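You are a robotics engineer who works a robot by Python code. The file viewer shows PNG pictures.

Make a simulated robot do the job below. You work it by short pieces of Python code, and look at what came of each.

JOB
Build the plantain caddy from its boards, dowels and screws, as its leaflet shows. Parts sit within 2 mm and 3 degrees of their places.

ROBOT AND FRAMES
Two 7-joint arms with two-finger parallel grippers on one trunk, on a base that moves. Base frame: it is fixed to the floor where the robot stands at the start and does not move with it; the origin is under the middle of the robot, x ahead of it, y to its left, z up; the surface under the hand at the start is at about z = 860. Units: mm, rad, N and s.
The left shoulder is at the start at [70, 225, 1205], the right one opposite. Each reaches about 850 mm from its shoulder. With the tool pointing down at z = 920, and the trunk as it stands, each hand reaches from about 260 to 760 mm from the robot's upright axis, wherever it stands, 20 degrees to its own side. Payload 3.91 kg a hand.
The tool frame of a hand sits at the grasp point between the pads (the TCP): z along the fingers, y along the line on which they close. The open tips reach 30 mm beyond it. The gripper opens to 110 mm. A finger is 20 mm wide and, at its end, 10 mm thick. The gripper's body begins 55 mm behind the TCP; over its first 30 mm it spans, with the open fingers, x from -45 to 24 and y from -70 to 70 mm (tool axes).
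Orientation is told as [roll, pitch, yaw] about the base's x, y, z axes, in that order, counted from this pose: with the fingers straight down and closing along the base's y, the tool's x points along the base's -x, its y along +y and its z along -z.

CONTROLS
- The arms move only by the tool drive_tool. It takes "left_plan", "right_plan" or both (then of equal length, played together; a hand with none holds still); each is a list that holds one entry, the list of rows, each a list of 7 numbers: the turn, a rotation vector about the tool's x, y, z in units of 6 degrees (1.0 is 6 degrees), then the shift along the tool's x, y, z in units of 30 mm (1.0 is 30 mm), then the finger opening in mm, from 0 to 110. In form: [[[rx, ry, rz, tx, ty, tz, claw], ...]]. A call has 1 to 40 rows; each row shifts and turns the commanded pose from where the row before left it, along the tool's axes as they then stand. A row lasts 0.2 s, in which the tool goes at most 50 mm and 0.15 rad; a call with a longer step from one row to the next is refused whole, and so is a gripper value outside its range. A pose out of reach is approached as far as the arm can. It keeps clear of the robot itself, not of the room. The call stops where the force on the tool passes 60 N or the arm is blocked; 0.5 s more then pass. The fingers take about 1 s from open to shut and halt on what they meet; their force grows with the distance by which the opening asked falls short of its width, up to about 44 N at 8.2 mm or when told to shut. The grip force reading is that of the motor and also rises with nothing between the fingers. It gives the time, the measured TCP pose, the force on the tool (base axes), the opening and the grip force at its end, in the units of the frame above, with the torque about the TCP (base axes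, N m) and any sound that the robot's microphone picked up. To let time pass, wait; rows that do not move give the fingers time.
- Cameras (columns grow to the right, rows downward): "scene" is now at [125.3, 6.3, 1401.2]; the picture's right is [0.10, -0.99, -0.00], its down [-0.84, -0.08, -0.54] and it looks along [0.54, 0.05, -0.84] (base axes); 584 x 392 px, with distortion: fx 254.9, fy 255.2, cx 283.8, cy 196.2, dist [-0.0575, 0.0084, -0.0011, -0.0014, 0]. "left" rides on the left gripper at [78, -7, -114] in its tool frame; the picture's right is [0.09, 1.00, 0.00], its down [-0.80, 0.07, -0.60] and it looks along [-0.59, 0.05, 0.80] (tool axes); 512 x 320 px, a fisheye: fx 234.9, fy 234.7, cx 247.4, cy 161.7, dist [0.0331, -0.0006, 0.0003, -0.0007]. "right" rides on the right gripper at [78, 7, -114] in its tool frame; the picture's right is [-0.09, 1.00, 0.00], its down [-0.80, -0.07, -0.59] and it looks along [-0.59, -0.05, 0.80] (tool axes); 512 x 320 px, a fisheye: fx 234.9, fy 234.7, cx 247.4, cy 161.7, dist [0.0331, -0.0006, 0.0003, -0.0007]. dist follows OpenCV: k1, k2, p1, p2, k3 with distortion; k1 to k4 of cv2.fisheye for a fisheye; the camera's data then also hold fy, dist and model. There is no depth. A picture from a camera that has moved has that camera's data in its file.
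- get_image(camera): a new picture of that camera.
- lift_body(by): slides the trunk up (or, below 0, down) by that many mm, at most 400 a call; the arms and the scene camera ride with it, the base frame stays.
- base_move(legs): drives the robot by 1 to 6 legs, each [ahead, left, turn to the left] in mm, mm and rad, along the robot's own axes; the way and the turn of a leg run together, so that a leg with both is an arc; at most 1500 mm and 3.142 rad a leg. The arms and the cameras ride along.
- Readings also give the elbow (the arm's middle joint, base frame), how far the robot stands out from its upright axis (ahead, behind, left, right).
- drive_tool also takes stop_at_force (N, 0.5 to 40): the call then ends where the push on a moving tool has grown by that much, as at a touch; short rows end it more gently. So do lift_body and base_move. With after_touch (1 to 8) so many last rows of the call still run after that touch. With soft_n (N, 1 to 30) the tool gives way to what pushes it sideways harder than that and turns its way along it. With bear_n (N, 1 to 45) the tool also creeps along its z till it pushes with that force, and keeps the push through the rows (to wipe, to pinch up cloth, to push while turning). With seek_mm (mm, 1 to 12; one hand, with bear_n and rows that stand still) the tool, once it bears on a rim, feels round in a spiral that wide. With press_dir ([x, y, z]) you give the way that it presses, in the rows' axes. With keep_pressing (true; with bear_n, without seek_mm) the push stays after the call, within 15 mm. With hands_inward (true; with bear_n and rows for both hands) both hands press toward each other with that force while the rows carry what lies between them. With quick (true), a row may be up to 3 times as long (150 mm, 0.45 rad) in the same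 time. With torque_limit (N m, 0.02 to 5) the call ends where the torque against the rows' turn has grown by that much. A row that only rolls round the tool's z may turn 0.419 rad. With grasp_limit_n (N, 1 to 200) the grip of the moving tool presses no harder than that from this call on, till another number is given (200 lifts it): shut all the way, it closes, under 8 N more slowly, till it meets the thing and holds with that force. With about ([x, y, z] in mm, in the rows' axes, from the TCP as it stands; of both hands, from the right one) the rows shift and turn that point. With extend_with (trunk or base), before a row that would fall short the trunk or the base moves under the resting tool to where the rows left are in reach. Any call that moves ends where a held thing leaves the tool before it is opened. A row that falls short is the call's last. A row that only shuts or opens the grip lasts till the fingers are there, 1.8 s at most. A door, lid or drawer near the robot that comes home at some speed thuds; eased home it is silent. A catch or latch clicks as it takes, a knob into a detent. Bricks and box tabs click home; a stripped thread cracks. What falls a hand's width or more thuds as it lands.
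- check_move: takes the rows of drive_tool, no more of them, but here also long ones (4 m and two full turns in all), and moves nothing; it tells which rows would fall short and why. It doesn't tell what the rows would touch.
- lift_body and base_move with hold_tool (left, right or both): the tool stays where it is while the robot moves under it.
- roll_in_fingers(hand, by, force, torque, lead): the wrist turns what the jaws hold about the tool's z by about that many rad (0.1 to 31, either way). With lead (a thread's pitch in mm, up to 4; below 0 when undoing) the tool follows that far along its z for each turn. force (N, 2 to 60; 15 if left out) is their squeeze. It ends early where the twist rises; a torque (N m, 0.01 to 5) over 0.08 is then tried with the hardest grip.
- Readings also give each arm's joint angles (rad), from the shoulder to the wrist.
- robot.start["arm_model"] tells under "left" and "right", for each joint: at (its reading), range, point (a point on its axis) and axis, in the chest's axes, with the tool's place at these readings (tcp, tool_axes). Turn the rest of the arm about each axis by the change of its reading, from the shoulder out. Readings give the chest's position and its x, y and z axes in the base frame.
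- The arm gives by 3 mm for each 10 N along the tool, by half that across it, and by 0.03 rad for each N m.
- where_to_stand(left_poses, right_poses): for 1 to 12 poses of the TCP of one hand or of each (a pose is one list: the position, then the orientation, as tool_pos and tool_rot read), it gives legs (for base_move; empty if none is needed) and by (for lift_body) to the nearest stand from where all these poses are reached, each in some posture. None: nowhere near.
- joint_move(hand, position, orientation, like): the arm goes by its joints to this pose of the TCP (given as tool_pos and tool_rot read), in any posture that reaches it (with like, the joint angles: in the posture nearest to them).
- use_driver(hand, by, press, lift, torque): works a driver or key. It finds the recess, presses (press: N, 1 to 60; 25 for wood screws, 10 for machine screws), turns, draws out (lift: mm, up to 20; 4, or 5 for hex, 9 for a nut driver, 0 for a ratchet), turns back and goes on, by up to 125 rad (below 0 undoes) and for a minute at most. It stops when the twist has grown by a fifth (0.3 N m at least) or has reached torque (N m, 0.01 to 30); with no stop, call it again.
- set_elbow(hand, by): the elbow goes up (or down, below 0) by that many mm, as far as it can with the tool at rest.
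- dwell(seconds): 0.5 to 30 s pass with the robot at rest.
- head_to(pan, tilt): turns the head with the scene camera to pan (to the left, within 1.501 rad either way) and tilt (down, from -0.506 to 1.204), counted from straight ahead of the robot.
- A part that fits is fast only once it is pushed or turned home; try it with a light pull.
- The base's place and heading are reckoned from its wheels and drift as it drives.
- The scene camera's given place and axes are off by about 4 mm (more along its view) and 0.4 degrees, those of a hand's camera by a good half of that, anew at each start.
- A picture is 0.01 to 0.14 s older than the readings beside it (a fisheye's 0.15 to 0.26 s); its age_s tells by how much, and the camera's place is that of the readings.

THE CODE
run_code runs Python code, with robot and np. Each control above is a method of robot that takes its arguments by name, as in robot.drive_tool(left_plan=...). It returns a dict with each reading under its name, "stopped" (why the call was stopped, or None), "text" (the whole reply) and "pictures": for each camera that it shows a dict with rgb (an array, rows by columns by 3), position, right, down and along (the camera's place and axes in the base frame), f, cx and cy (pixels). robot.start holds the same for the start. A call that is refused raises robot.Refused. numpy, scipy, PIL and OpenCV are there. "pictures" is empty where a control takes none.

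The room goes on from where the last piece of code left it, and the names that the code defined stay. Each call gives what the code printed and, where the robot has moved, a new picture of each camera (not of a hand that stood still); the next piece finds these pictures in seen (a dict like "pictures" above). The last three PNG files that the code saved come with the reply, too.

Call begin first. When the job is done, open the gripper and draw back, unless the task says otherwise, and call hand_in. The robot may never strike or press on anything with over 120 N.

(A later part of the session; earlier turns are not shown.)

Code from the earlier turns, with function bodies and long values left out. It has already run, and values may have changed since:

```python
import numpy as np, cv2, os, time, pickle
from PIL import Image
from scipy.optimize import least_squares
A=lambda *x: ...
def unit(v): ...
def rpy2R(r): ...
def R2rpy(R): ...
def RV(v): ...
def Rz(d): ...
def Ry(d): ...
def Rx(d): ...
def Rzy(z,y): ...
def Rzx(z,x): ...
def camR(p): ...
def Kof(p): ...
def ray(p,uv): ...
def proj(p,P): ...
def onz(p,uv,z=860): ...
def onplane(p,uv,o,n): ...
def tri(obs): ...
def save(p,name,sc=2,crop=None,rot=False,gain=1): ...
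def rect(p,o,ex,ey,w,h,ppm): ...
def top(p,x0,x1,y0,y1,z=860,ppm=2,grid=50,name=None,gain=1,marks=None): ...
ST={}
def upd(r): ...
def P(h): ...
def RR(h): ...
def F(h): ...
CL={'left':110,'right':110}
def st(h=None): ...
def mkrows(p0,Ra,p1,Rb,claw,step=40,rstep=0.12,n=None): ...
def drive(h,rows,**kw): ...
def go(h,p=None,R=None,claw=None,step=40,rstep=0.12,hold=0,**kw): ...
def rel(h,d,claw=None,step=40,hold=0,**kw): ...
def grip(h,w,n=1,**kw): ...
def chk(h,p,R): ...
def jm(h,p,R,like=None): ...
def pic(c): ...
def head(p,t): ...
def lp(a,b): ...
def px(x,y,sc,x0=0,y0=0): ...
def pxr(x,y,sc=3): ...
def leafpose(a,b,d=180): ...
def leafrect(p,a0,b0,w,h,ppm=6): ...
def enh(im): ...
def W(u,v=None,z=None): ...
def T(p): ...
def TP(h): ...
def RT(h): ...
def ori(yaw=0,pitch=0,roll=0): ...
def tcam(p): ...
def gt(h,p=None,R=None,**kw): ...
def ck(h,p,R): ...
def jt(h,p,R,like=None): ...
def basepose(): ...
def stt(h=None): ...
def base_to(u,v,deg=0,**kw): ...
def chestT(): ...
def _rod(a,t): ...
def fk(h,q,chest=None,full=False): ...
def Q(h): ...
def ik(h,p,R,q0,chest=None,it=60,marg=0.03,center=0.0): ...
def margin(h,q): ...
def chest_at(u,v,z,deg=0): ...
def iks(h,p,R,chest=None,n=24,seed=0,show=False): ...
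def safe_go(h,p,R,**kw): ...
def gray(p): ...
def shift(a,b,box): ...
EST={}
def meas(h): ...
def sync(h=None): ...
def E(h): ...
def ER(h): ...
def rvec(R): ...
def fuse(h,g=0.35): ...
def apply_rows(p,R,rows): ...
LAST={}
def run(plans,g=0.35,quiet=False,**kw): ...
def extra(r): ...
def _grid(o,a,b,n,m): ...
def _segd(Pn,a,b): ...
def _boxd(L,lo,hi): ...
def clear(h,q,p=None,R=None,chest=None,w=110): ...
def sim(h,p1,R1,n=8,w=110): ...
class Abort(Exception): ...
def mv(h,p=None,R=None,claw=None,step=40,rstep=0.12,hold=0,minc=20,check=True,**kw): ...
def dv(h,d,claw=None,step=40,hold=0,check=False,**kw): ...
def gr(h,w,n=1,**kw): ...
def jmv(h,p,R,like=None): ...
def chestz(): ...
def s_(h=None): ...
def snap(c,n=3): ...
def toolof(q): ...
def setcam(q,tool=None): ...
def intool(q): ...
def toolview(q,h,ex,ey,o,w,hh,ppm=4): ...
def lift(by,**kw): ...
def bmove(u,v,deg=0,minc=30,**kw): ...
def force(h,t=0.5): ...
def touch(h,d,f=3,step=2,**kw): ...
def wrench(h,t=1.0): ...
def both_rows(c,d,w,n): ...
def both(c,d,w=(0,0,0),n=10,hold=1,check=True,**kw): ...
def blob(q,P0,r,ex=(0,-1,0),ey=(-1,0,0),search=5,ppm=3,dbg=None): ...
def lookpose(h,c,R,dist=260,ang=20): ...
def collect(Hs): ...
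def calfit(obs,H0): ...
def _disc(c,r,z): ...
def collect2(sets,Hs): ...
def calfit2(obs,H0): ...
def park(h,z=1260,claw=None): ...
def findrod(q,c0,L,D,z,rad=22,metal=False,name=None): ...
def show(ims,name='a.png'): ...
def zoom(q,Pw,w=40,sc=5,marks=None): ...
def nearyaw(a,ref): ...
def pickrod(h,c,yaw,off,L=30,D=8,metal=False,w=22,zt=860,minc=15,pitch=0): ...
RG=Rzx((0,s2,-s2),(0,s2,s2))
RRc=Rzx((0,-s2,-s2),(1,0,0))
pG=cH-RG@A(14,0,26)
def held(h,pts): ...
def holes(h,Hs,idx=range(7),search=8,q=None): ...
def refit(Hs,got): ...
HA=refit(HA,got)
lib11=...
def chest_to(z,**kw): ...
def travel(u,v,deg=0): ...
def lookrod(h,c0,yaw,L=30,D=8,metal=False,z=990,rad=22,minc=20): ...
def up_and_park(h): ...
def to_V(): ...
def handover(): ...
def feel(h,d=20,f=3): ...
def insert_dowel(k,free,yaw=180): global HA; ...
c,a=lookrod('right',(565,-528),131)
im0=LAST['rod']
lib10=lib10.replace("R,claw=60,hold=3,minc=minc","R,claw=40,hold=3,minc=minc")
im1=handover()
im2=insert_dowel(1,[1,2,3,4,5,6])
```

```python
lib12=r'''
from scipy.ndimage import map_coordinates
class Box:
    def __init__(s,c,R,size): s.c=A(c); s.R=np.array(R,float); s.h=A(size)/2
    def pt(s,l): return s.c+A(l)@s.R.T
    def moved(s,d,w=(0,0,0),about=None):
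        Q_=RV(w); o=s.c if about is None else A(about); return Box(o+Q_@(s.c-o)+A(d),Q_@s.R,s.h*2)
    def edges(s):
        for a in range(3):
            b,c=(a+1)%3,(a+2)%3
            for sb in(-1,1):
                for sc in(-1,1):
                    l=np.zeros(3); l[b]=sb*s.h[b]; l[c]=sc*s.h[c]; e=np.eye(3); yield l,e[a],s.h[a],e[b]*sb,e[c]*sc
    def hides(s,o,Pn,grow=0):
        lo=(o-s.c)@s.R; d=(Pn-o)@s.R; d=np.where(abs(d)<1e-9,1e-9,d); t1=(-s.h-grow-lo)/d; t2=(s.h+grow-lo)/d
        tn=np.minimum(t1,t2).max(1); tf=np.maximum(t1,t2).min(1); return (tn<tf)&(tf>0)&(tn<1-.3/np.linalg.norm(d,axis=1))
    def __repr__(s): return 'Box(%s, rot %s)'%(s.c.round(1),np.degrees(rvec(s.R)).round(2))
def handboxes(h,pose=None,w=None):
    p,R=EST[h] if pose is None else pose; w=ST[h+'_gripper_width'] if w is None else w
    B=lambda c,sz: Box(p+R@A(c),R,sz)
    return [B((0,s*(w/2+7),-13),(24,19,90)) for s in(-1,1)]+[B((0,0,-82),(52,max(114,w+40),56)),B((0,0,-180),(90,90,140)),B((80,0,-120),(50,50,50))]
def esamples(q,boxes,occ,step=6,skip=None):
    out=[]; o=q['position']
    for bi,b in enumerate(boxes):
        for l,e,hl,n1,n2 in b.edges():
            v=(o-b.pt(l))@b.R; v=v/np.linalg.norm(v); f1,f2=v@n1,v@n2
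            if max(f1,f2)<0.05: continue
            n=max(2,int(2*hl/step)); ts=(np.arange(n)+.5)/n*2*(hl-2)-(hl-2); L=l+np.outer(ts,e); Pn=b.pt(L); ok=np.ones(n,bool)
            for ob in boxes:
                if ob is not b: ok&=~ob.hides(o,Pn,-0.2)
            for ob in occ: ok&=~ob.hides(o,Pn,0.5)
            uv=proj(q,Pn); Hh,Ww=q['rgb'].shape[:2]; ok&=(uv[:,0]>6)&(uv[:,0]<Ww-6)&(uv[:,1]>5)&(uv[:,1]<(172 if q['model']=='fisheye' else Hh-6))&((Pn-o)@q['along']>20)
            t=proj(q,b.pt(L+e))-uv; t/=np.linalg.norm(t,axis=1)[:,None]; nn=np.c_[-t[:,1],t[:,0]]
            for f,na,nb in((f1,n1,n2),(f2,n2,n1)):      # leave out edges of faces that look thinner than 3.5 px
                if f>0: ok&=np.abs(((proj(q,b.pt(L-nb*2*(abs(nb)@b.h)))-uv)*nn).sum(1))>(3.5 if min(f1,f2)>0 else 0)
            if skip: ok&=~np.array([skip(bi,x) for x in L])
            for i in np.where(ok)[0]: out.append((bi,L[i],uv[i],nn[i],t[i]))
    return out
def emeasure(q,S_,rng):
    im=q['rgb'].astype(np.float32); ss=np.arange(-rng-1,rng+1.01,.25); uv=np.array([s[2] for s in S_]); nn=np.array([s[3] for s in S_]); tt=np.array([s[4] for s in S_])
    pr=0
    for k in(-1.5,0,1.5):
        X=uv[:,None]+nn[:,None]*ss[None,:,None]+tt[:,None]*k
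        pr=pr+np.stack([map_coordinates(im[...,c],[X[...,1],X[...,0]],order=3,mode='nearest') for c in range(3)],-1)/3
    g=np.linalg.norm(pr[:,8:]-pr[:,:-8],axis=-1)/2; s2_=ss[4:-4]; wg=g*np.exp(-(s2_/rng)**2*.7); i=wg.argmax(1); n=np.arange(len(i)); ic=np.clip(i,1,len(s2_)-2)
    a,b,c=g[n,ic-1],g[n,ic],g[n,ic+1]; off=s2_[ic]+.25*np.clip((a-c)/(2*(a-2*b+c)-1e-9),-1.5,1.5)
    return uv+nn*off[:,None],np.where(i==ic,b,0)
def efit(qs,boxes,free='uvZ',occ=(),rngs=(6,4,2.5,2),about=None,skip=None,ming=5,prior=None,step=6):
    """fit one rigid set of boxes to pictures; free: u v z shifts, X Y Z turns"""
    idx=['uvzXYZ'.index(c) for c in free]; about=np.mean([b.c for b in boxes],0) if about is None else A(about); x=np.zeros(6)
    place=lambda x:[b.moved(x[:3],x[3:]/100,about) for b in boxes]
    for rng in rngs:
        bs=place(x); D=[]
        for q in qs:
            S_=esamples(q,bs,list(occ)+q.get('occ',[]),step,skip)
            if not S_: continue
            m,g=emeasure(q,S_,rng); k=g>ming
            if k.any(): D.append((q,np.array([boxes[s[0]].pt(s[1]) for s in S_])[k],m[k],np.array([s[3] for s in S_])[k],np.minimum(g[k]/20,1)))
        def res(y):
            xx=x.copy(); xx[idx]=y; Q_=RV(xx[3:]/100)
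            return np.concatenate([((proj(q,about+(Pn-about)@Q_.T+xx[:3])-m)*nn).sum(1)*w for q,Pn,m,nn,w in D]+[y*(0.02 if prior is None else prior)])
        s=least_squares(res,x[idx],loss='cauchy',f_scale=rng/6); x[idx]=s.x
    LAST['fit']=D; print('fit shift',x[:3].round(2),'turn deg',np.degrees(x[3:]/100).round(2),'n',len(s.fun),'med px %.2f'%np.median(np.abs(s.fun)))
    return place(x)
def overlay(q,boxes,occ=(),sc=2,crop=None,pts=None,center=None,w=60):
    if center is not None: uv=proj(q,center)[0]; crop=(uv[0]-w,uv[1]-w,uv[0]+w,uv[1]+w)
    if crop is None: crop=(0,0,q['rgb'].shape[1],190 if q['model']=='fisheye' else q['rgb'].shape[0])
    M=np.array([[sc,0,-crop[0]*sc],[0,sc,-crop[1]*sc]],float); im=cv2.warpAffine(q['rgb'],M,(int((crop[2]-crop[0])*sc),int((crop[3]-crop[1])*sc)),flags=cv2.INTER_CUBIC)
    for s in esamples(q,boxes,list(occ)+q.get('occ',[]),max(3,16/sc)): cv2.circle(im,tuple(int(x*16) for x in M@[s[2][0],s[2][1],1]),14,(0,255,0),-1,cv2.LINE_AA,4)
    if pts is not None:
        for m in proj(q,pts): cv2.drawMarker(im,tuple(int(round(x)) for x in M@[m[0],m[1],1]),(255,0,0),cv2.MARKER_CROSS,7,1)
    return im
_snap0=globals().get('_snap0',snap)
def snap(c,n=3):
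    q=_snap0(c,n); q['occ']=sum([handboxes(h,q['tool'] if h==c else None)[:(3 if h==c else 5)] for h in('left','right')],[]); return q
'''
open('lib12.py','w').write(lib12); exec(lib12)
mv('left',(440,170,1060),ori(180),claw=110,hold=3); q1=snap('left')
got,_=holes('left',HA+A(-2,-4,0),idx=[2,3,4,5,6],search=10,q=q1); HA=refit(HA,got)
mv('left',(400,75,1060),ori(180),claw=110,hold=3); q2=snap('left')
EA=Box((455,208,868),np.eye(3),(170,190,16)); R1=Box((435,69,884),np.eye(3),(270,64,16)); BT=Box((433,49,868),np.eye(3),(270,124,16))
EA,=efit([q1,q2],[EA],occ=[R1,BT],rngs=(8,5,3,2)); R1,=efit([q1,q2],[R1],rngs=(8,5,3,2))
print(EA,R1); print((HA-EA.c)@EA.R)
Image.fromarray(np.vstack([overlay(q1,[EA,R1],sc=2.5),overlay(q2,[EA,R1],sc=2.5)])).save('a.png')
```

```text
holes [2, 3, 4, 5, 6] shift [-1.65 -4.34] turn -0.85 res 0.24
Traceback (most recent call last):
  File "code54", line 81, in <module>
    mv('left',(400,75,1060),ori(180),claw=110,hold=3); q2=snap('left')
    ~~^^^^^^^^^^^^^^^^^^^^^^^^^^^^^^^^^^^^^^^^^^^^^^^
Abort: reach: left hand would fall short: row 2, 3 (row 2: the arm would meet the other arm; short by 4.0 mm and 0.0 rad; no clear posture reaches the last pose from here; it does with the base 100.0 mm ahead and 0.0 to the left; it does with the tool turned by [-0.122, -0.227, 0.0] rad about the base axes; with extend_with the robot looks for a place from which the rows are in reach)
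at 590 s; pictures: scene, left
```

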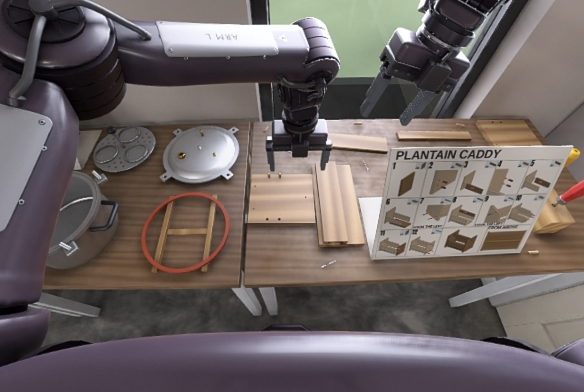

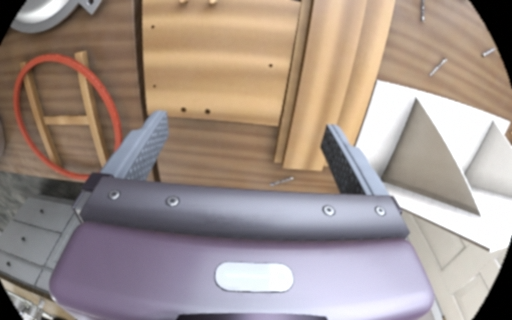

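```python
mv('right',(350,-130,1260),Ry(-15)@ori(120))
mv('left',(440,200,1060),ori(180))
bmove(-80,120,0)
mv('left',(440,170,1060),ori(180),claw=110,hold=3); q1=snap('left')
got,_=holes('left',HA,idx=[2,3,4,5,6],search=10,q=q1); HA=refit(HA,got)
mv('left',(400,75,1060),ori(180),claw=110,hold=3); q2=snap('left')
EA=Box((455,208,868),np.eye(3),(170,190,16)); R1=Box((435,69,884),np.eye(3),(270,64,16)); BT=Box((433,49,868),np.eye(3),(270,124,16))
EA,=efit([q1,q2],[EA],occ=[R1,BT],rngs=(8,5,3,2)); R1,=efit([q1,q2],[R1],rngs=(8,5,3,2))
print(EA,R1); print((HA-EA.c)@EA.R)
Image.fromarray(np.vstack([overlay(q1,[EA,R1],sc=2.5,crop=(100,0,420,190)),overlay(q2,[EA,R1],sc=2.5,crop=(40,0,360,190))])).save('a.png')
```

```text
base [-82.78 121.46  -0.73] None
holes [2, 3, 4, 5, 6] shift [ 0.49 -2.44] turn -0.06 res 0.65
fit shift [-1.72  1.92  0.  ] turn deg [ 0.   0.  -1.6] n 150 med px 0.32
fit shift [ 2.76 -0.23  0.  ] turn deg [ 0.    0.   -0.24] n 153 med px 0.13
Box([453.3 209.9 868. ], rot [ 0.   0.  -1.6]) Box([437.8  68.8 884. ], rot [ 0.    0.   -0.24])
[[ 71.64  39.38   8.  ]
 [ 71.6    5.51   8.  ]
 [-73.75  39.54   8.  ]
 [-73.84   5.67   8.  ]
 [ 38.82  80.19   8.  ]
 [-40.82  80.33   8.  ]
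 [ -1.18 -71.05   8.  ]]
at 599 s; pictures: scene, right, left, a.png
```

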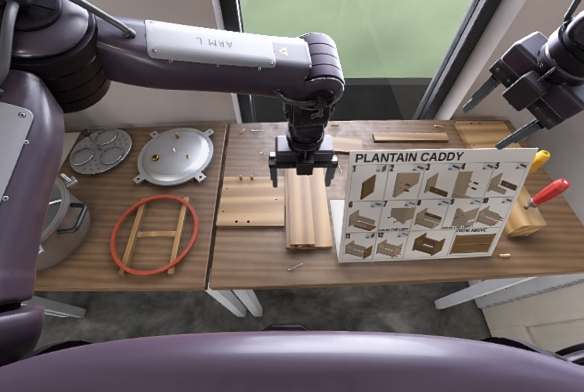

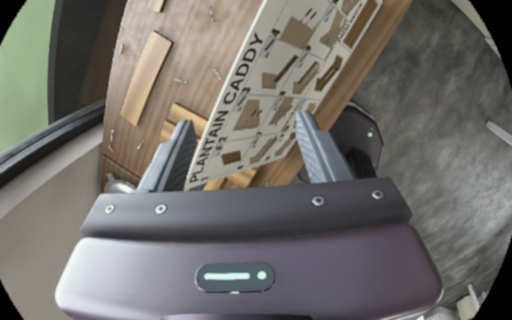

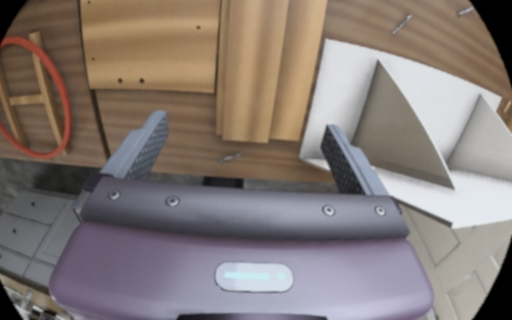

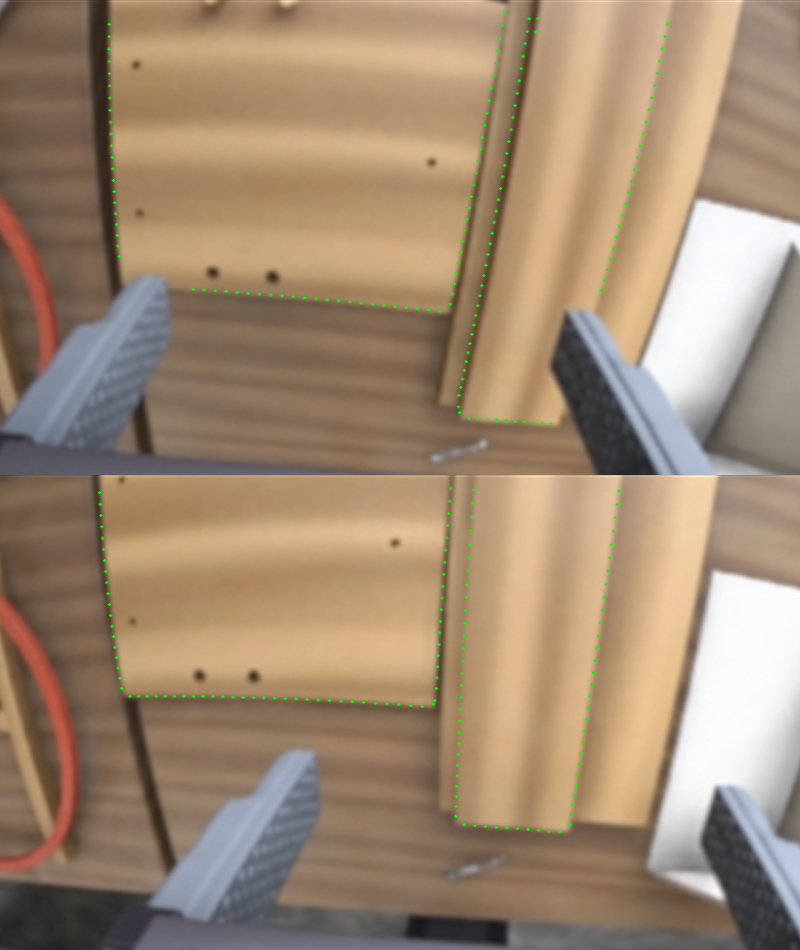

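```python
def pickboard(h,B,along,yaw,w,zt,minc=15):
    p=B.pt(A(along)); R=ori(yaw)
    mv(h,A(p[0],p[1],zt+60),R,claw=w,hold=3,minc=minc); mv(h,A(p[0],p[1],zt+37),R,step=8,hold=3,minc=minc-5)
    s=touch(h,(0,0,-13),2.5,1); z=TP(h)[2]; print('touch',TP(h).round(1),bool(s))
    if not s or z>zt+33: raise Abort('touch')
    dv(h,(0,0,0.7),hold=1); gr(h,0); s_(h); dv(h,(0,0,20),step=6,hold=2); print(wrench(h,1))
pickboard('left',R1,(-45,0,0),180-0.24,84,876)
dv('left',(0,0,100))
mv('left',(430,170,1120),Ry(-30)@ori(180))
bmove(-90,205,0)
RH=Rzx((1,0,0),(0,0,1))
mv('left',(470,232,1060),Rz(-1.6)@RH,hold=3); s_('left')
```

```text
touch [394.4  67.9 906.2] True
L [394.7  68.2 907.6] rpy [ -0.1   0.1 179.6] F [-1.9  0.4  3.5] M [ 0.16 -0.11  0.  ] w 63.6 g 44.0 q [ 1.57 -0.08 -2.14  1.25 -1.02  0.17 -0.18] (24, 'leaf/body')
(array([ 0.72, -0.4 , -1.9 ]), array([-0.  ,  0.11,  0.02]))
base [-83.82 202.6   -0.68] None
Traceback (most recent call last):
  File "code56", line 13, in <module>
    mv('left',(470,232,1060),Rz(-1.6)@RH,hold=3); s_('left')
    ~~^^^^^^^^^^^^^^^^^^^^^^^^^^^^^^^^^^^^^^^^^^
Abort: reach: left hand would fall short: row 9 (row 9: the arm would meet the robot's body; short by 5.0 mm and 0.052 rad; another posture of the arm reaches the last pose; with extend_with the robot looks for a place from which the rows are in reach)
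at 613 s; pictures: scene, right, left
```

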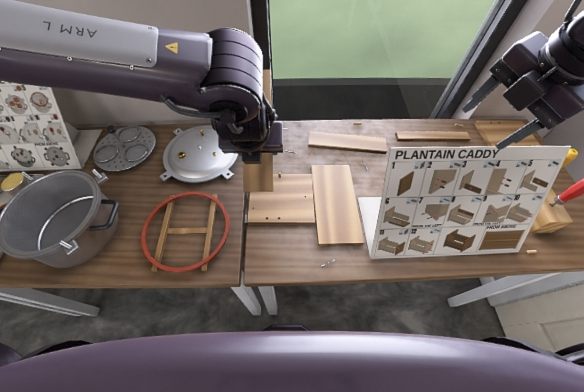

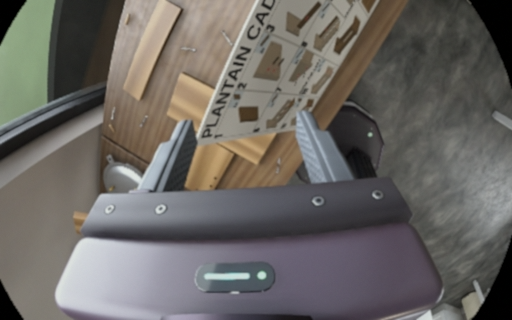

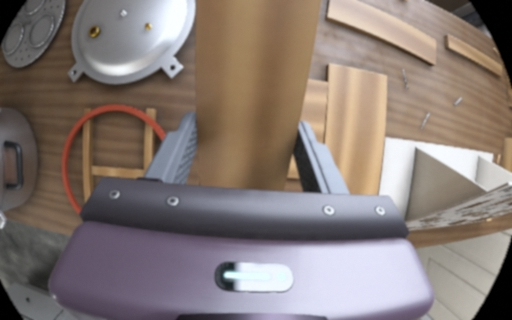

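```python
s_('left')
for bu,bv,cz in [(-85,205,1325),(-150,205,1325),(-150,205,1400),(-100,140,1325),(-150,140,1400)]:
    print(bu,bv,cz); iks('left',(502,232,970),RH,chest_at(bu,bv,cz),n=10,show=True)
for p in [(502,232,1060),(502,232,1000),(502,232,970),(502,300,1000)]: print(p,ck('left',p,RH)[:230])
```

```text
L [ 419.5  258.9 1119.8] rpy [  0.3  30.1 179.9] F [-0.2  0.4 -1.4] M [-0.04  0.06 -0.03] w 63.6 g 44.2 q [ 2.08  0.39 -2.    1.98 -1.17 -0.19 -0.  ] (219, 'nb/fing')
-85 205 1325
  m0.27 [ 0.54  0.24 -1.48  1.27  1.19 -0.43 -2.54] elb [ 140.  483. 1072.]
  m0.06 [-0.11 -0.34 -0.27  1.44  0.23  0.23  2.83] elb [ -27.  326. 1044.]
  m0.03 [ 1.45 -0.13 -2.54  1.36 -0.85 -1.52  0.23] elb [ 278.  380. 1274.]
-150 205 1325
  m0.38 [ 0.81  0.18 -1.77  1.02  1.08 -0.66 -2.16] elb [ 135.  465. 1118.]
  m0.03 [ 0.11 -0.37 -0.16  1.21  0.21  0.24  2.84] elb [ -27.  319. 1051.]
-150 205 1400
  m0.37 [ 0.67 -0.03 -1.73  0.55  1.03 -0.46 -1.97] elb [ 105.  401. 1165.]
  m0.03 [ 0.23 -0.37 -0.04  0.88  0.13  0.48  2.85] elb [   3.  321. 1133.]
-100 140 1325
  m0.35 [ 0.55  0.42 -1.45  1.36  1.11 -0.41 -2.45] elb [ 120.  469. 1086.]
  m0.08 [-0.11 -0.32 -0.08  1.51  0.05  0.16  2.83] elb [ -39.  270. 1040.]
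-150 140 1400
  m0.43 [ 0.65  0.18 -1.65  0.76  1.04 -0.39 -2.02] elb [ 102.  398. 1163.]
  m0.03 [ 0.17 -0.37  0.21  1.01 -0.16  0.39  2.68] elb [ -10.  260. 1127.]
(502, 232, 1060) every row is in reach
(502, 232, 1000) every row is in reach
(502, 232, 970) every row is in reach
(502, 300, 1000) left hand would fall short: row 10 (row 10: joint 3 at its end (1 is at the shoulder); short by 15.0 mm and 0.105 rad; another posture of the arm reaches the last pose; with extend_with the robot looks for a place from which the r
at 613 s; pictures: scene
```

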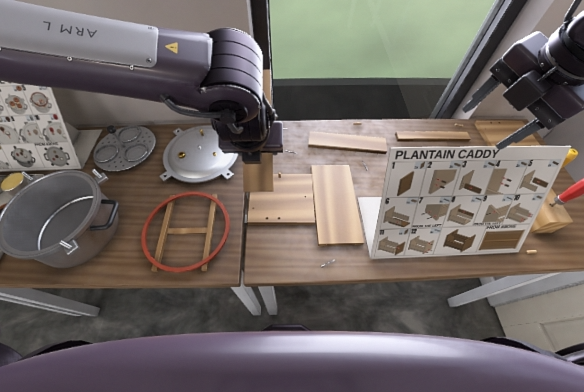

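```python
mv('left',(502,232,1060),Rz(-1.6)@RH,hold=3); s_('left'); print(T(ST['left_elbow']))
r=upd(robot.set_elbow(hand='left',by=-130)); fuse('left'); print(extra(r)); s_('left'); print(T(ST['left_elbow']))
```

```text
L [ 501.4  228.2 1060.5] rpy [-116.3   89.7   62.1] F [ 0.5 -0.1 -2.2] M [-0.01 -0.01 -0.01] w 63.6 g 44.1 q [ 1.64  0.02 -2.35  1.63 -1.13 -1.55  0.33] (137, 'nb/body')
[ 286.32  414.83 1332.9 ]
left hand out of reach, approached as far as the arm can: row 1
L [ 502.8  229.2 1060.6] rpy [-105.9   89.6   72.5] F [ 0.4  0.5 -1.3] M [0.03 0.05 0.  ] w 63.6 g 43.5 q [ 1.62 -0.03 -2.35  1.58 -1.31 -1.53  0.52] (137, 'nb/body')
[ 283.73  400.51 1326.2 ]
at 616 s; pictures: scene, right, left
```

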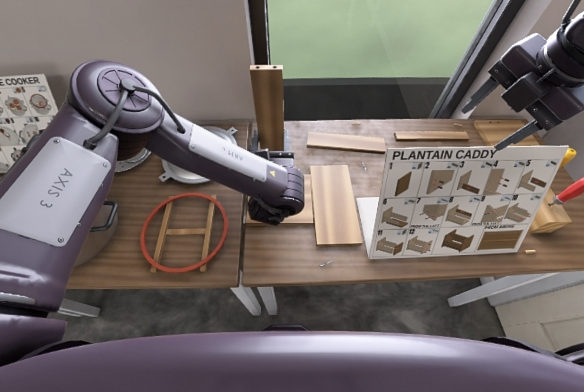

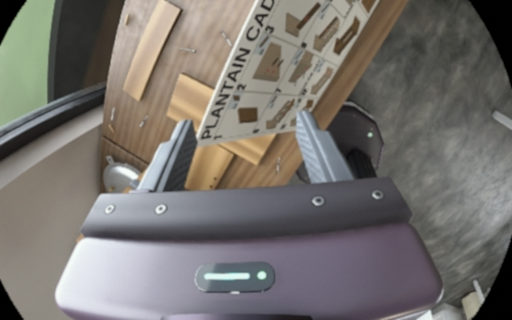

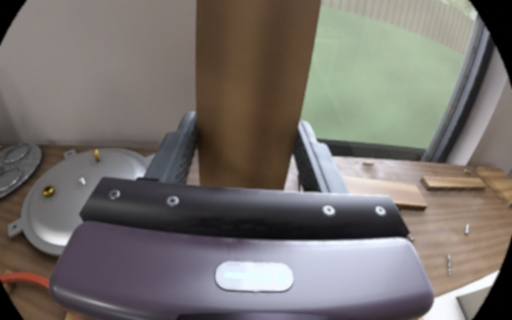

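```python
def jsim(h,q0,q1,pts=(),n=12,w=110,pr=True):
    worst=(1e9,''); lo=np.full(3,1e9); hi=-lo
    for t in np.linspace(0,1,n+1):
        q=q0+(q1-q0)*t; p,R=fk(h,q); c=clear(h,q,w=w); worst=min(worst,c)
        Pn=p+A([(0,0,30),(100,0,-120)]+list(pts))@R.T; lo=np.minimum(lo,Pn.min(0)); hi=np.maximum(hi,Pn.max(0))
    if pr: print('clear',worst,'lo',lo.round(),'hi',hi.round())
    return worst,lo,hi
Rr=Rz(-1.6)@RH
qa,e=ik('left',A(502,260,1130),Rr,Q('left')); print(qa,e)
for z in (1130,1060):
    qb,e=ik('left',A(502,260,z),Rr,A(0.54,0.24,-1.48,1.27,1.19,-0.43,-2.54),center=0.5); print(qb,e)
    jsim('left',qa,qb,[(180,0,22),(-90,0,22)])
```

```text
[ 1.82  0.08 -2.33  1.8  -1.38 -1.46  0.57] 0.027322012355815127
[ 0.89  0.53 -1.63  1.81  1.27 -0.82 -2.69] 2.559050645696587e-13
clear (71, 'leaf/fing') lo [380.  87. 922.] hi [ 542.  263. 1310.]
[ 0.72  0.48 -1.57  1.65  1.22 -0.64 -2.61] 2.626985503844056e-13
clear (65, 'leaf/body') lo [382.  69. 893.] hi [ 553.  263. 1310.]
at 616 s; pictures: none, as the robot has not moved
```

```python
mv('left',(502,270,1160),Rr)
qb,e=ik('left',A(502,290,1170),Rr,A(0.89,0.53,-1.63,1.81,1.27,-0.82,-2.69),center=0.5); print(qb,e)
w_,lo,hi=jsim('left',Q('left'),qb,[(180,0,22),(-90,0,22)])
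if w_[0]>50 and lo[2]>930:
    jmv('left',(502,290,1170),Rr,like=qb); s_('left')
    mv('left',(502,232,1020),Rr,hold=3); s_('left')
```

```text
[ 1.08  0.66 -1.73  1.94  1.24 -0.94 -2.6 ] 2.651529878815619e-13
clear (115, 'leaf/fing') lo [377. 139. 981.] hi [ 543.  293. 1350.]
<string>:16: UserWarning: Gimbal lock detected. Setting third angle to zero since it is not possible to uniquely determine all angles.
L [ 502.4  288.7 1169. ] rpy [-55.4  89.8 123.1] F [-0.9 -0.8 -1.9] M [-0.01  0.04 -0.01] w 63.6 g 44.3 q [ 2.08  0.36 -2.52  2.05 -0.19 -1.43 -0.52] (238, 'nb/body')
L [ 500.4  233.4 1022.1] rpy [-46.1  89.8 132.3] F [ 0.2  0.3 -1.4] M [ 0.02  0.06 -0.03] w 63.6 g 43.9 q [ 1.66  0.04 -2.57  1.66 -0.14 -1.56 -0.43] (100, 'nb/body')
at 623 s; pictures: scene, left
```

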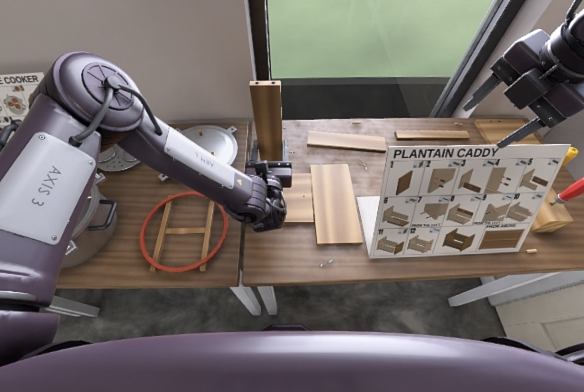

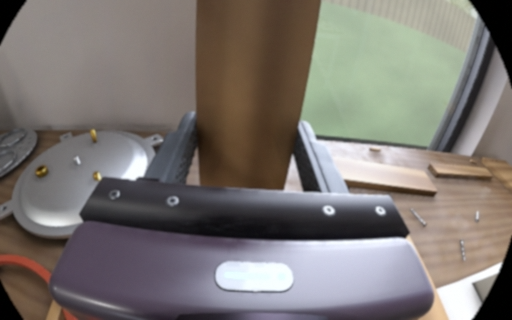

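```python
import warnings; warnings.filterwarnings('ignore')
mv('left',(502,260,1100),Rr)
def morph(h,qt,n=5):
    p,R=EST[h]; p=p.copy(); q0=Q(h)
    for t in np.linspace(0,1,n+1)[1:]:
        ql=q0+(A(qt)-q0)*t; ql,e=ik(h,p,R,ql); w_,lo,hi=jsim(h,Q(h),ql,pr=False,w=CL[h])
        if w_[0]<30: raise Abort('morph %s'%(w_,))
        jmv(h,p,R,like=ql); print(ql,'->',Q(h))
morph('left',(0.8,0.5,-1.6,1.7,1.25,-0.75,-2.6),5); s_('left')
```

```text
[ 1.88  0.19 -2.54  1.87 -0.13 -1.5  -0.5 ] -> [ 1.88  0.2  -2.53  1.89 -0.18 -1.52 -0.46]
[ 1.88  0.19 -2.54  1.88 -0.14 -1.5  -0.49] -> [ 1.88  0.2  -2.53  1.89 -0.18 -1.52 -0.46]
[ 1.57  0.27 -2.54  1.71  1.44 -1.33 -2.06] -> [ 1.88  0.2  -2.53  1.89 -0.18 -1.52 -0.46]
[ 1.09  0.49 -1.94  1.73  1.38 -0.93 -2.52] -> [ 1.88  0.2  -2.53  1.89 -0.18 -1.52 -0.46]
[ 0.83  0.51 -1.61  1.76  1.25 -0.76 -2.66] -> [ 1.88  0.2  -2.53  1.89 -0.18 -1.52 -0.46]
L [ 503.1  260.  1099.8] rpy [-50.3  89.7 128.2] F [-0.5 -0.6 -1.6] M [-0.01  0.02  0.03] w 63.6 g 43.8 q [ 1.88  0.2  -2.53  1.89 -0.18 -1.52 -0.46] (168, 'nb/body')
at 626 s; pictures: scene, left
```

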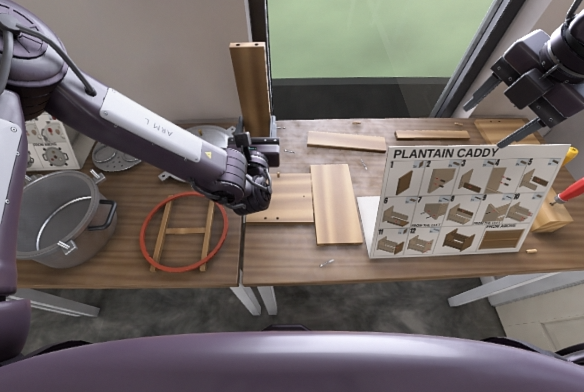

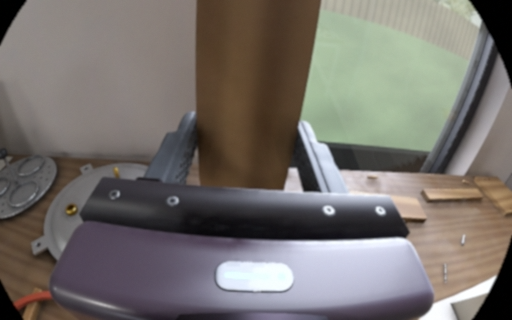

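```python
r=jmv('left',E('left'),Rr,like=[0.83,0.51,-1.61,1.76,1.25,-0.76,-2.66]); print(extra(r)); print([l for l in r['text'].split('\n') if 'allow' in l])
r=upd(robot.set_elbow(hand='left',by=-150)); fuse('left'); print(extra(r)); s_('left'); print(T(ST['left_elbow']))
import inspect
print(robot.joint_move.__doc__)
```

```text
[]
left hand out of reach, approached as far as the arm can: row 1
L [ 502.9  261.2 1100.3] rpy [-50.9  89.8 127.6] F [ 0.2  0.1 -1.9] M [ 0.02  0.06 -0.01] w 63.6 g 43.6 q [ 1.76  0.1  -2.35  1.77 -1.26 -1.51  0.46] (167, 'nb/body')
[ 284.2   437.45 1368.1 ]
None
at 628 s; pictures: scene
```

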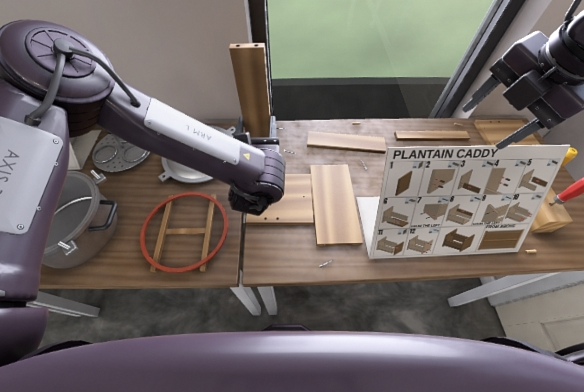

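```python
mv('left',(500,230,1130),Rr)
Rs=Rzx((0.62,-0.55,-0.5),(0,0,1))
mv('left',(490,200,1100),Rs); s_('left'); print(T(ST['left_elbow']))
for i in range(2):
    r=upd(robot.set_elbow(hand='left',by=-110)); fuse('left'); print(extra(r)); s_('left'); print(T(ST['left_elbow']))
mv('left',(502,232,1040),Rr,hold=3); s_('left'); print(T(ST['left_elbow']))
```

```text
L [ 488.4  200.  1099.9] rpy [  0.3  58.6 138.4] F [-0.7 -0.4 -2.7] M [ 0.05  0.02 -0.03] w 63.6 g 44.1 q [ 1.77  0.69 -2.09  1.92 -0.18 -0.39 -1.3 ] (196, 'leaf/body')
[ 227.13  604.62 1355.8 ]

L [ 488.8  200.4 1100.1] rpy [  0.3  58.6 138.5] F [ 0.9  0.5 -1.9] M [ 0.11  0.03 -0.03] w 63.6 g 43.8 q [ 1.25  0.78 -1.48  1.91 -0.43 -0.46 -1.6 ] (196, 'leaf/body')
[ 201.87  621.63 1252.1 ]

L [ 488.5  199.8 1100.2] rpy [  0.3  58.7 138.4] F [ 0.4 -0.6 -1.9] M [0.09 0.05 0.02] w 63.6 g 43.4 q [ 0.7   0.61 -0.81  1.89 -0.69 -0.6  -1.95] (145, 'nb/upper')
[ 162.76  583.87 1138.2 ]
L [ 502.2  231.5 1039.4] rpy [150.   89.6 -31.7] F [-0.2  0.4 -2.1] M [-0.03  0.02  0.02] w 63.6 g 44.0 q [ 0.46  0.33 -1.26  1.58  1.09 -0.42 -2.78] (115, 'nb/body')
[ 121.63  503.78 1062.5 ]
at 638 s; pictures: scene, left
```

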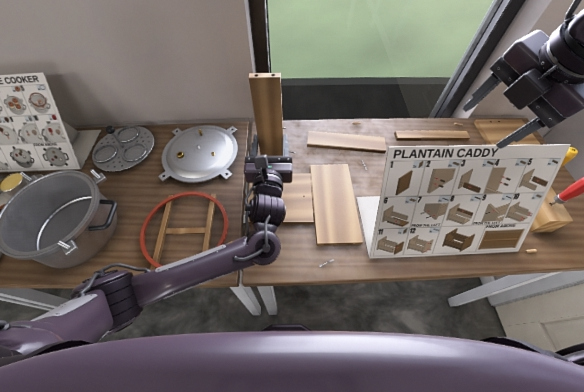

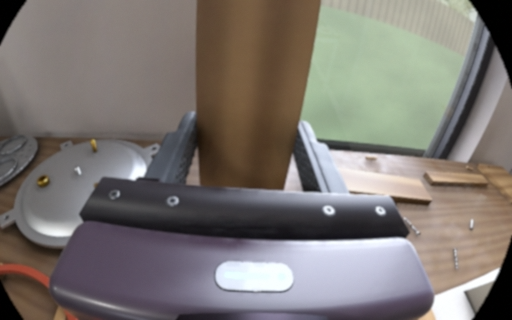

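```python
Ro=Rx(25)@ori(95); po=lookpose('right',(526,215,905),Ro,275,22); print(po)
mv('right',(480,60,1230),Rx(10)@ori(95),claw=110)
mv('right',po,Ro,hold=2)
mv('left',(503,232,995),Rr,step=15,hold=3); s_()
def inhand(h,B): return Box(E(h)+ER(h)@B.c,ER(h)@B.R,B.h*2)
def tohand(h,B,pose=None):
    p,R=EST[h] if pose is None else pose; return Box(R.T@(B.c-p),R.T@B.R,B.h*2)
RailT=Box((45,0,22.7),np.eye(3),(270,64,16))
q=snap('right',4); Rl=inhand('left',RailT)
got,_=holes('right',HA,idx=[2,3,4,5,6],search=8,q=q)
EA2,=efit([q],[EA],occ=[Rl,BT],rngs=(6,4,3,2))
Rl2,=efit([q],[Rl],free='uvzXYZ',prior=np.array([.3,.3,.3,.6,.6,.6]),rngs=(4,3,2,2))
print(EA2,tohand('left',Rl2))
dw=[EA2.pt((73,y,z)) for y in(39.5,5.5) for z in(8,26)]; rh=[Rl2.pt((-135,y,0)) for y in(-17,17)]
print((np.array(rh)-EA2.c)@EA2.R)
show([overlay(q,[EA2,Rl2],occ=[BT],sc=4,crop=(110,0,400,180),pts=dw+rh)])
```

```text
[ 535.15  133.39 1022.49]
L [503.6 234.3 995.3] rpy [128.6  89.7 -53.1] F [-0.6  0.3 -2.1] M [-0.    0.02  0.01] w 63.6 g 43.3 q [ 0.43  0.29 -1.28  1.45  1.09 -0.34 -2.69] (75, 'nb/body')
R [ 533.4  131.2 1023. ] rpy [ -2.2 -24.9  95.4] F [ 0.5  0.6 -0.8] M [ 0.    0.01 -0.02] w 109.5 g 0.0 q [ 1.73  0.32 -2.11  1.11 -0.8   0.62  0.9 ] (90, 'leaf/body')
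fit shift [-0.27 -0.24  0.  ] turn deg [0.   0.   0.35] n 101 med px 0.30
fit shift [ 2.22 -0.45 -0.49] turn deg [-0.08  0.54  0.03] n 19 med px 0.13
Box([453.  209.7 868. ], rot [ 0.    0.   -1.24]) Box([44.5  0.4 24.9], rot [ 0.03 -0.54 -0.09])
[[73.57 40.31 36.59]
 [73.35  6.31 36.7 ]]
at 644 s; pictures: scene, right, left, a.png
```

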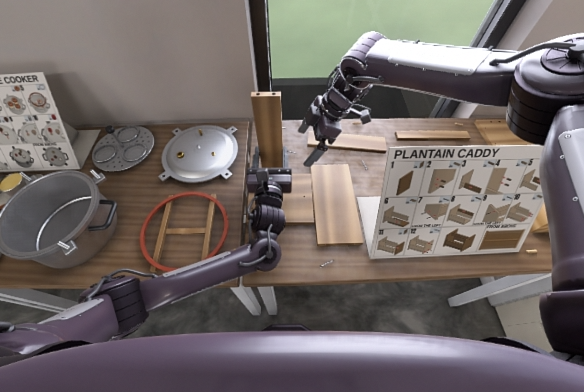

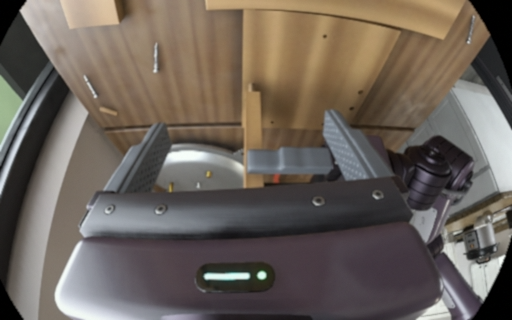

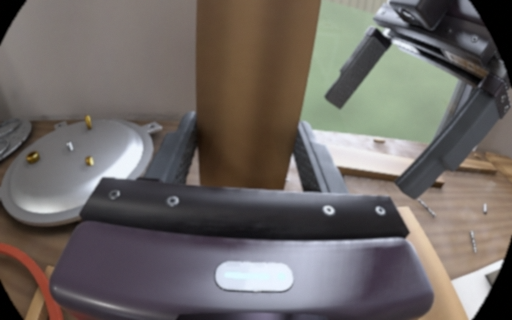

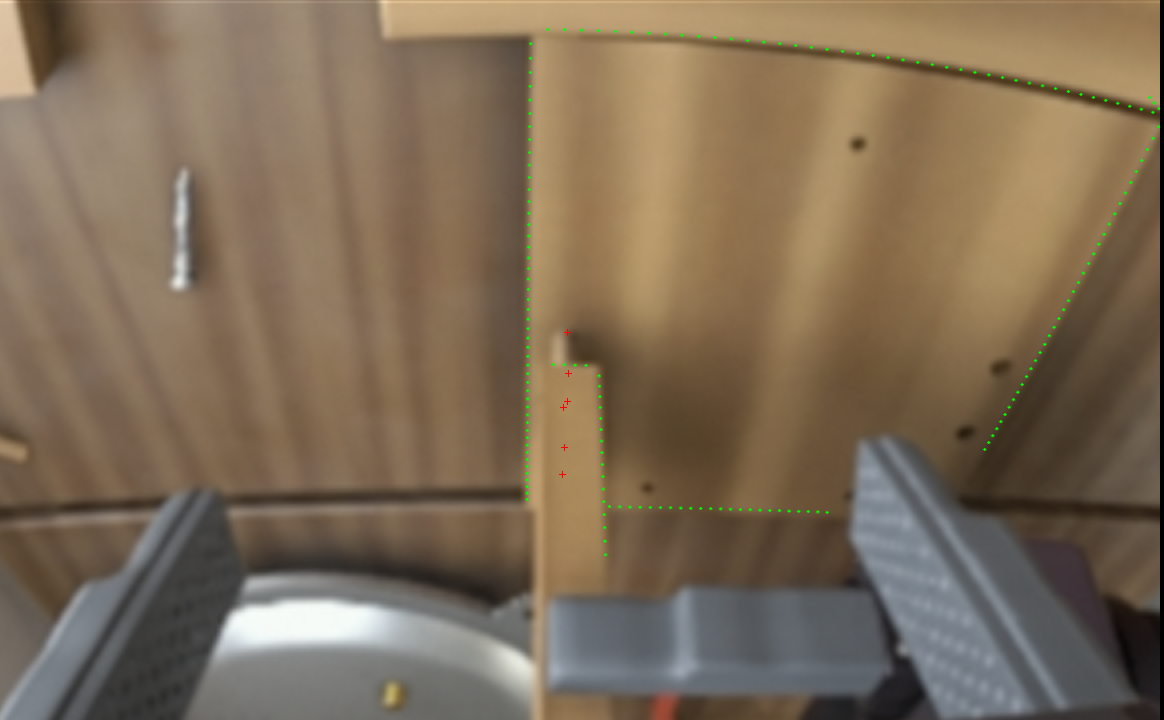

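```python
RailT=tohand('left',Rl2); EA=EA2
R_=Rz(0.2)@Ry(-0.3)@ER('left')
mv('left',E('left')+A(-0.9,-0.8,-7),R_,step=3,hold=3); print(inhand('left',RailT).pt((-135,0,0)))
s=touch('left',(0,0,-16),5,0.5); print(bool(s)); s_('left'); print('bottom',inhand('left',RailT).pt((-135,0,0)))
q=snap('right',4); show([zoom(q,EA.pt((73,10,30)),45,5)])
```

```text
[527.18 230.08 897.63]
True
L [502.5 230.9 985.9] rpy [163.2  89.5 -18. ] F [-0.3 -0.8  0.8] M [0.01 0.02 0.01] w 63.6 g 43.6 q [ 0.42  0.27 -1.28  1.4   1.1  -0.32 -2.68] (69, 'nb/body')
bottom [526.89 229.59 895.61]
at 647 s; pictures: scene, left, a.png
```

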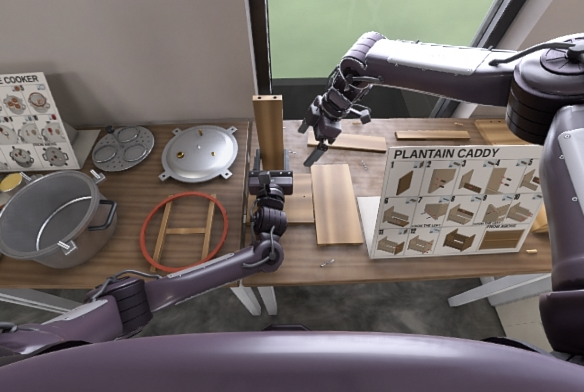

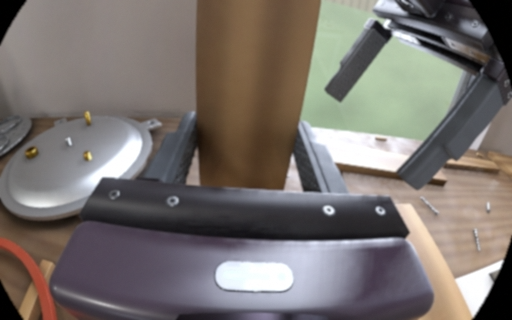

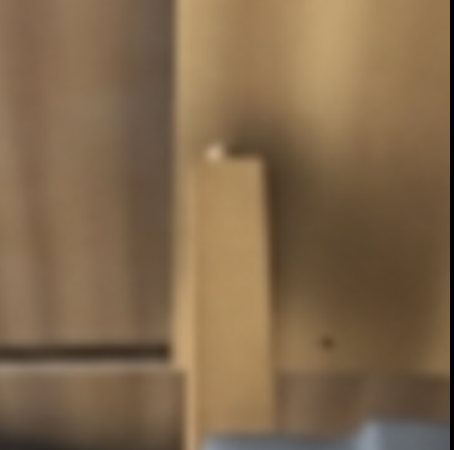

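```python
dv('left',(0,0,3),hold=2)
qs=[]
for yaw,tilt in ((100,45),(125,45)):
    Ro=Rz(yaw-90)@Rx(tilt)@ori(90); po=lookpose('right',(526,225,890),Ro,255,24); print(po)
    try: mv('right',po,Ro,hold=3); s_('right'); qs.append(snap('right',5))
    except Abort as e: print(e)
Rl=inhand('left',RailT)
dw=[EA.pt((73,y,z)) for y in(39.5,5.5) for z in(8,26)]; rh=[Rl.pt((-135,y,0)) for y in(-17,17)]
show([overlay(q,[EA,Rl],occ=[BT],sc=7,center=(526,225,900),w=42,pts=dw) for q in qs])
```

```text
[550.66 125.47 955.93]
clearance (19, 'leaf/fore')
[590.41 145.22 955.93]
reach: right hand would fall short: row 4, 5, 6 (row 4: joint 3 at its end (1 is at the shoulder); short by 5.0 mm and 0.035 rad; no clear posture reaches the last pose from here; it does with the base 100.0 mm ahead and 0.0 to the left and the trunk moved by -150.0; with extend_with the robot looks for a place from which the rows are in reach)
Traceback (most recent call last):
  File "code66", line 10, in <module>
    show([overlay(q,[EA,Rl],occ=[BT],sc=7,center=(526,225,900),w=42,pts=dw) for q in qs])
    ~~~~^^^^^^^^^^^^^^^^^^^^^^^^^^^^^^^^^^^^^^^^^^^^^^^^^^^^^^^^^^^^^^^^^^^^^^^^^^^^^^^^^
ValueError: max() iterable argument is empty
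at 649 s; pictures: scene, left
```

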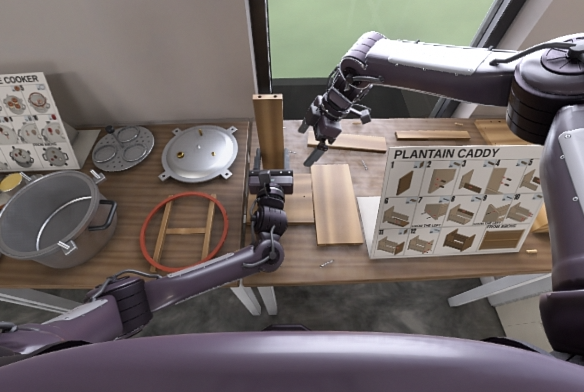

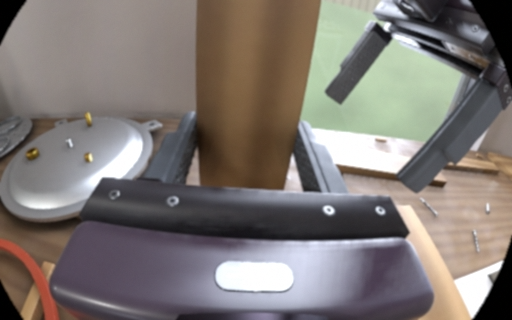

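```python
qs=[]
for yaw,tilt in ((92,32),(118,32),(70,32)):
    Ro=Rz(yaw-90)@Rx(tilt)@ori(90); po=lookpose('right',(526,222,890),Ro,232,33); print(po)
    try: mv('right',po,Ro,hold=3); s_('right'); qs.append(snap('right',5))
    except Abort as e: print(str(e)[:200])
Rl=inhand('left',RailT)
if qs: show([overlay(q,[EA,Rl],occ=[BT],sc=7,center=(526,225,900),w=36,pts=dw) for q in qs])
```

```text
[535.92 138.59 932.7 ]
R [533.8 135.8 930.7] rpy [  0.1 -31.9  92.3] F [-0.7  0.4 -0.8] M [-0.    0.03 -0.02] w 109.5 g 0.0 q [ 1.48  0.28 -2.08  0.91 -0.66  0.66  0.85] (26, 'leaf/fore')
[571.48 151.38 932.7 ]
reach: right hand would fall short: row 4 (row 4: joint 3 at its end (1 is at the shoulder); short by 11.0 mm and 0.122 rad; the last pose is in reach with the trunk moved by -100.0 mm; with extend_wi
[503.95 140.95 932.7 ]
clearance (2, 'leaf/fore')
at 651 s; pictures: scene, right, a.png
```

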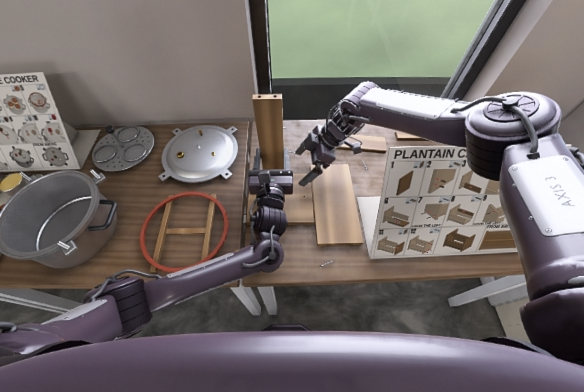

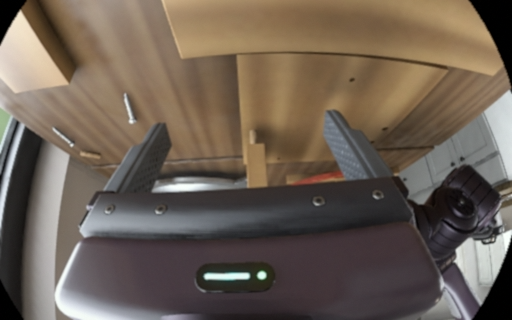

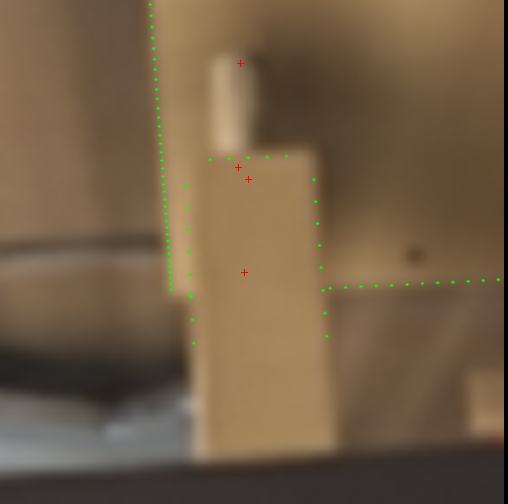

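```python
def hunt(h,offs,down=7,f=4,ok=2.5,lift_=2.5):
    """touch down at small offsets until the tool sinks ok mm deeper than the rim"""
    p0=E(h); zs=[]
    for o in offs:
        mv(h,A(p0[0]+o[0],p0[1]+o[1],p0[2]),None,step=2,hold=2,check=False)
        s=touch(h,(0,0,-down),f,0.5); z=TP(h)[2]; print(o,'z %.1f'%z,'stop' if s else 'free',T(F(h)).round(1),T(ST[h+'_moment']))
        if not s or z<p0[2]-lift_-ok: return True
        dv(h,(0,0,p0[2]-E(h)[2]),step=2,hold=1)
    return False
print(E('left'))
ok=hunt('left',[(1.7,0),(1.7,1.1),(1.7,-1.1),(2.7,0),(0.8,1),(0.8,-1)],down=9,f=5,ok=2.5,lift_=3.5); print(ok)
q=snap('right',5); Rl=inhand('left',RailT); show([overlay(q,[EA,Rl],occ=[BT],sc=7,center=(526,225,900),w=30,pts=dw)])
```

```text
[502.6  230.67 988.69]
(1.7, 0) z 986.7 stop [ 0.4 -0.6  0. ] [-0.01 -0.01  0.  ]
(1.7, 1.1) z 986.3 stop [-2.2 -1.4  2.1] [ 0.04 -0.02 -0.01]
(1.7, -1.1) z 985.4 stop [0.8 0.2 1.6] [ 0.08 -0.   -0.01]
(2.7, 0) z 986.3 stop [-0.3 -0.3  0.1] [-0.06 -0.04 -0.01]
(0.8, 1) z 985.9 stop [ 0.4  0.2 -0.7] [ 0.03 -0.05 -0.02]
(0.8, -1) z 987.2 stop [-0.6  0.5  0. ] [0.14 0.08 0.  ]
False
at 675 s; pictures: scene, left, a.png
```

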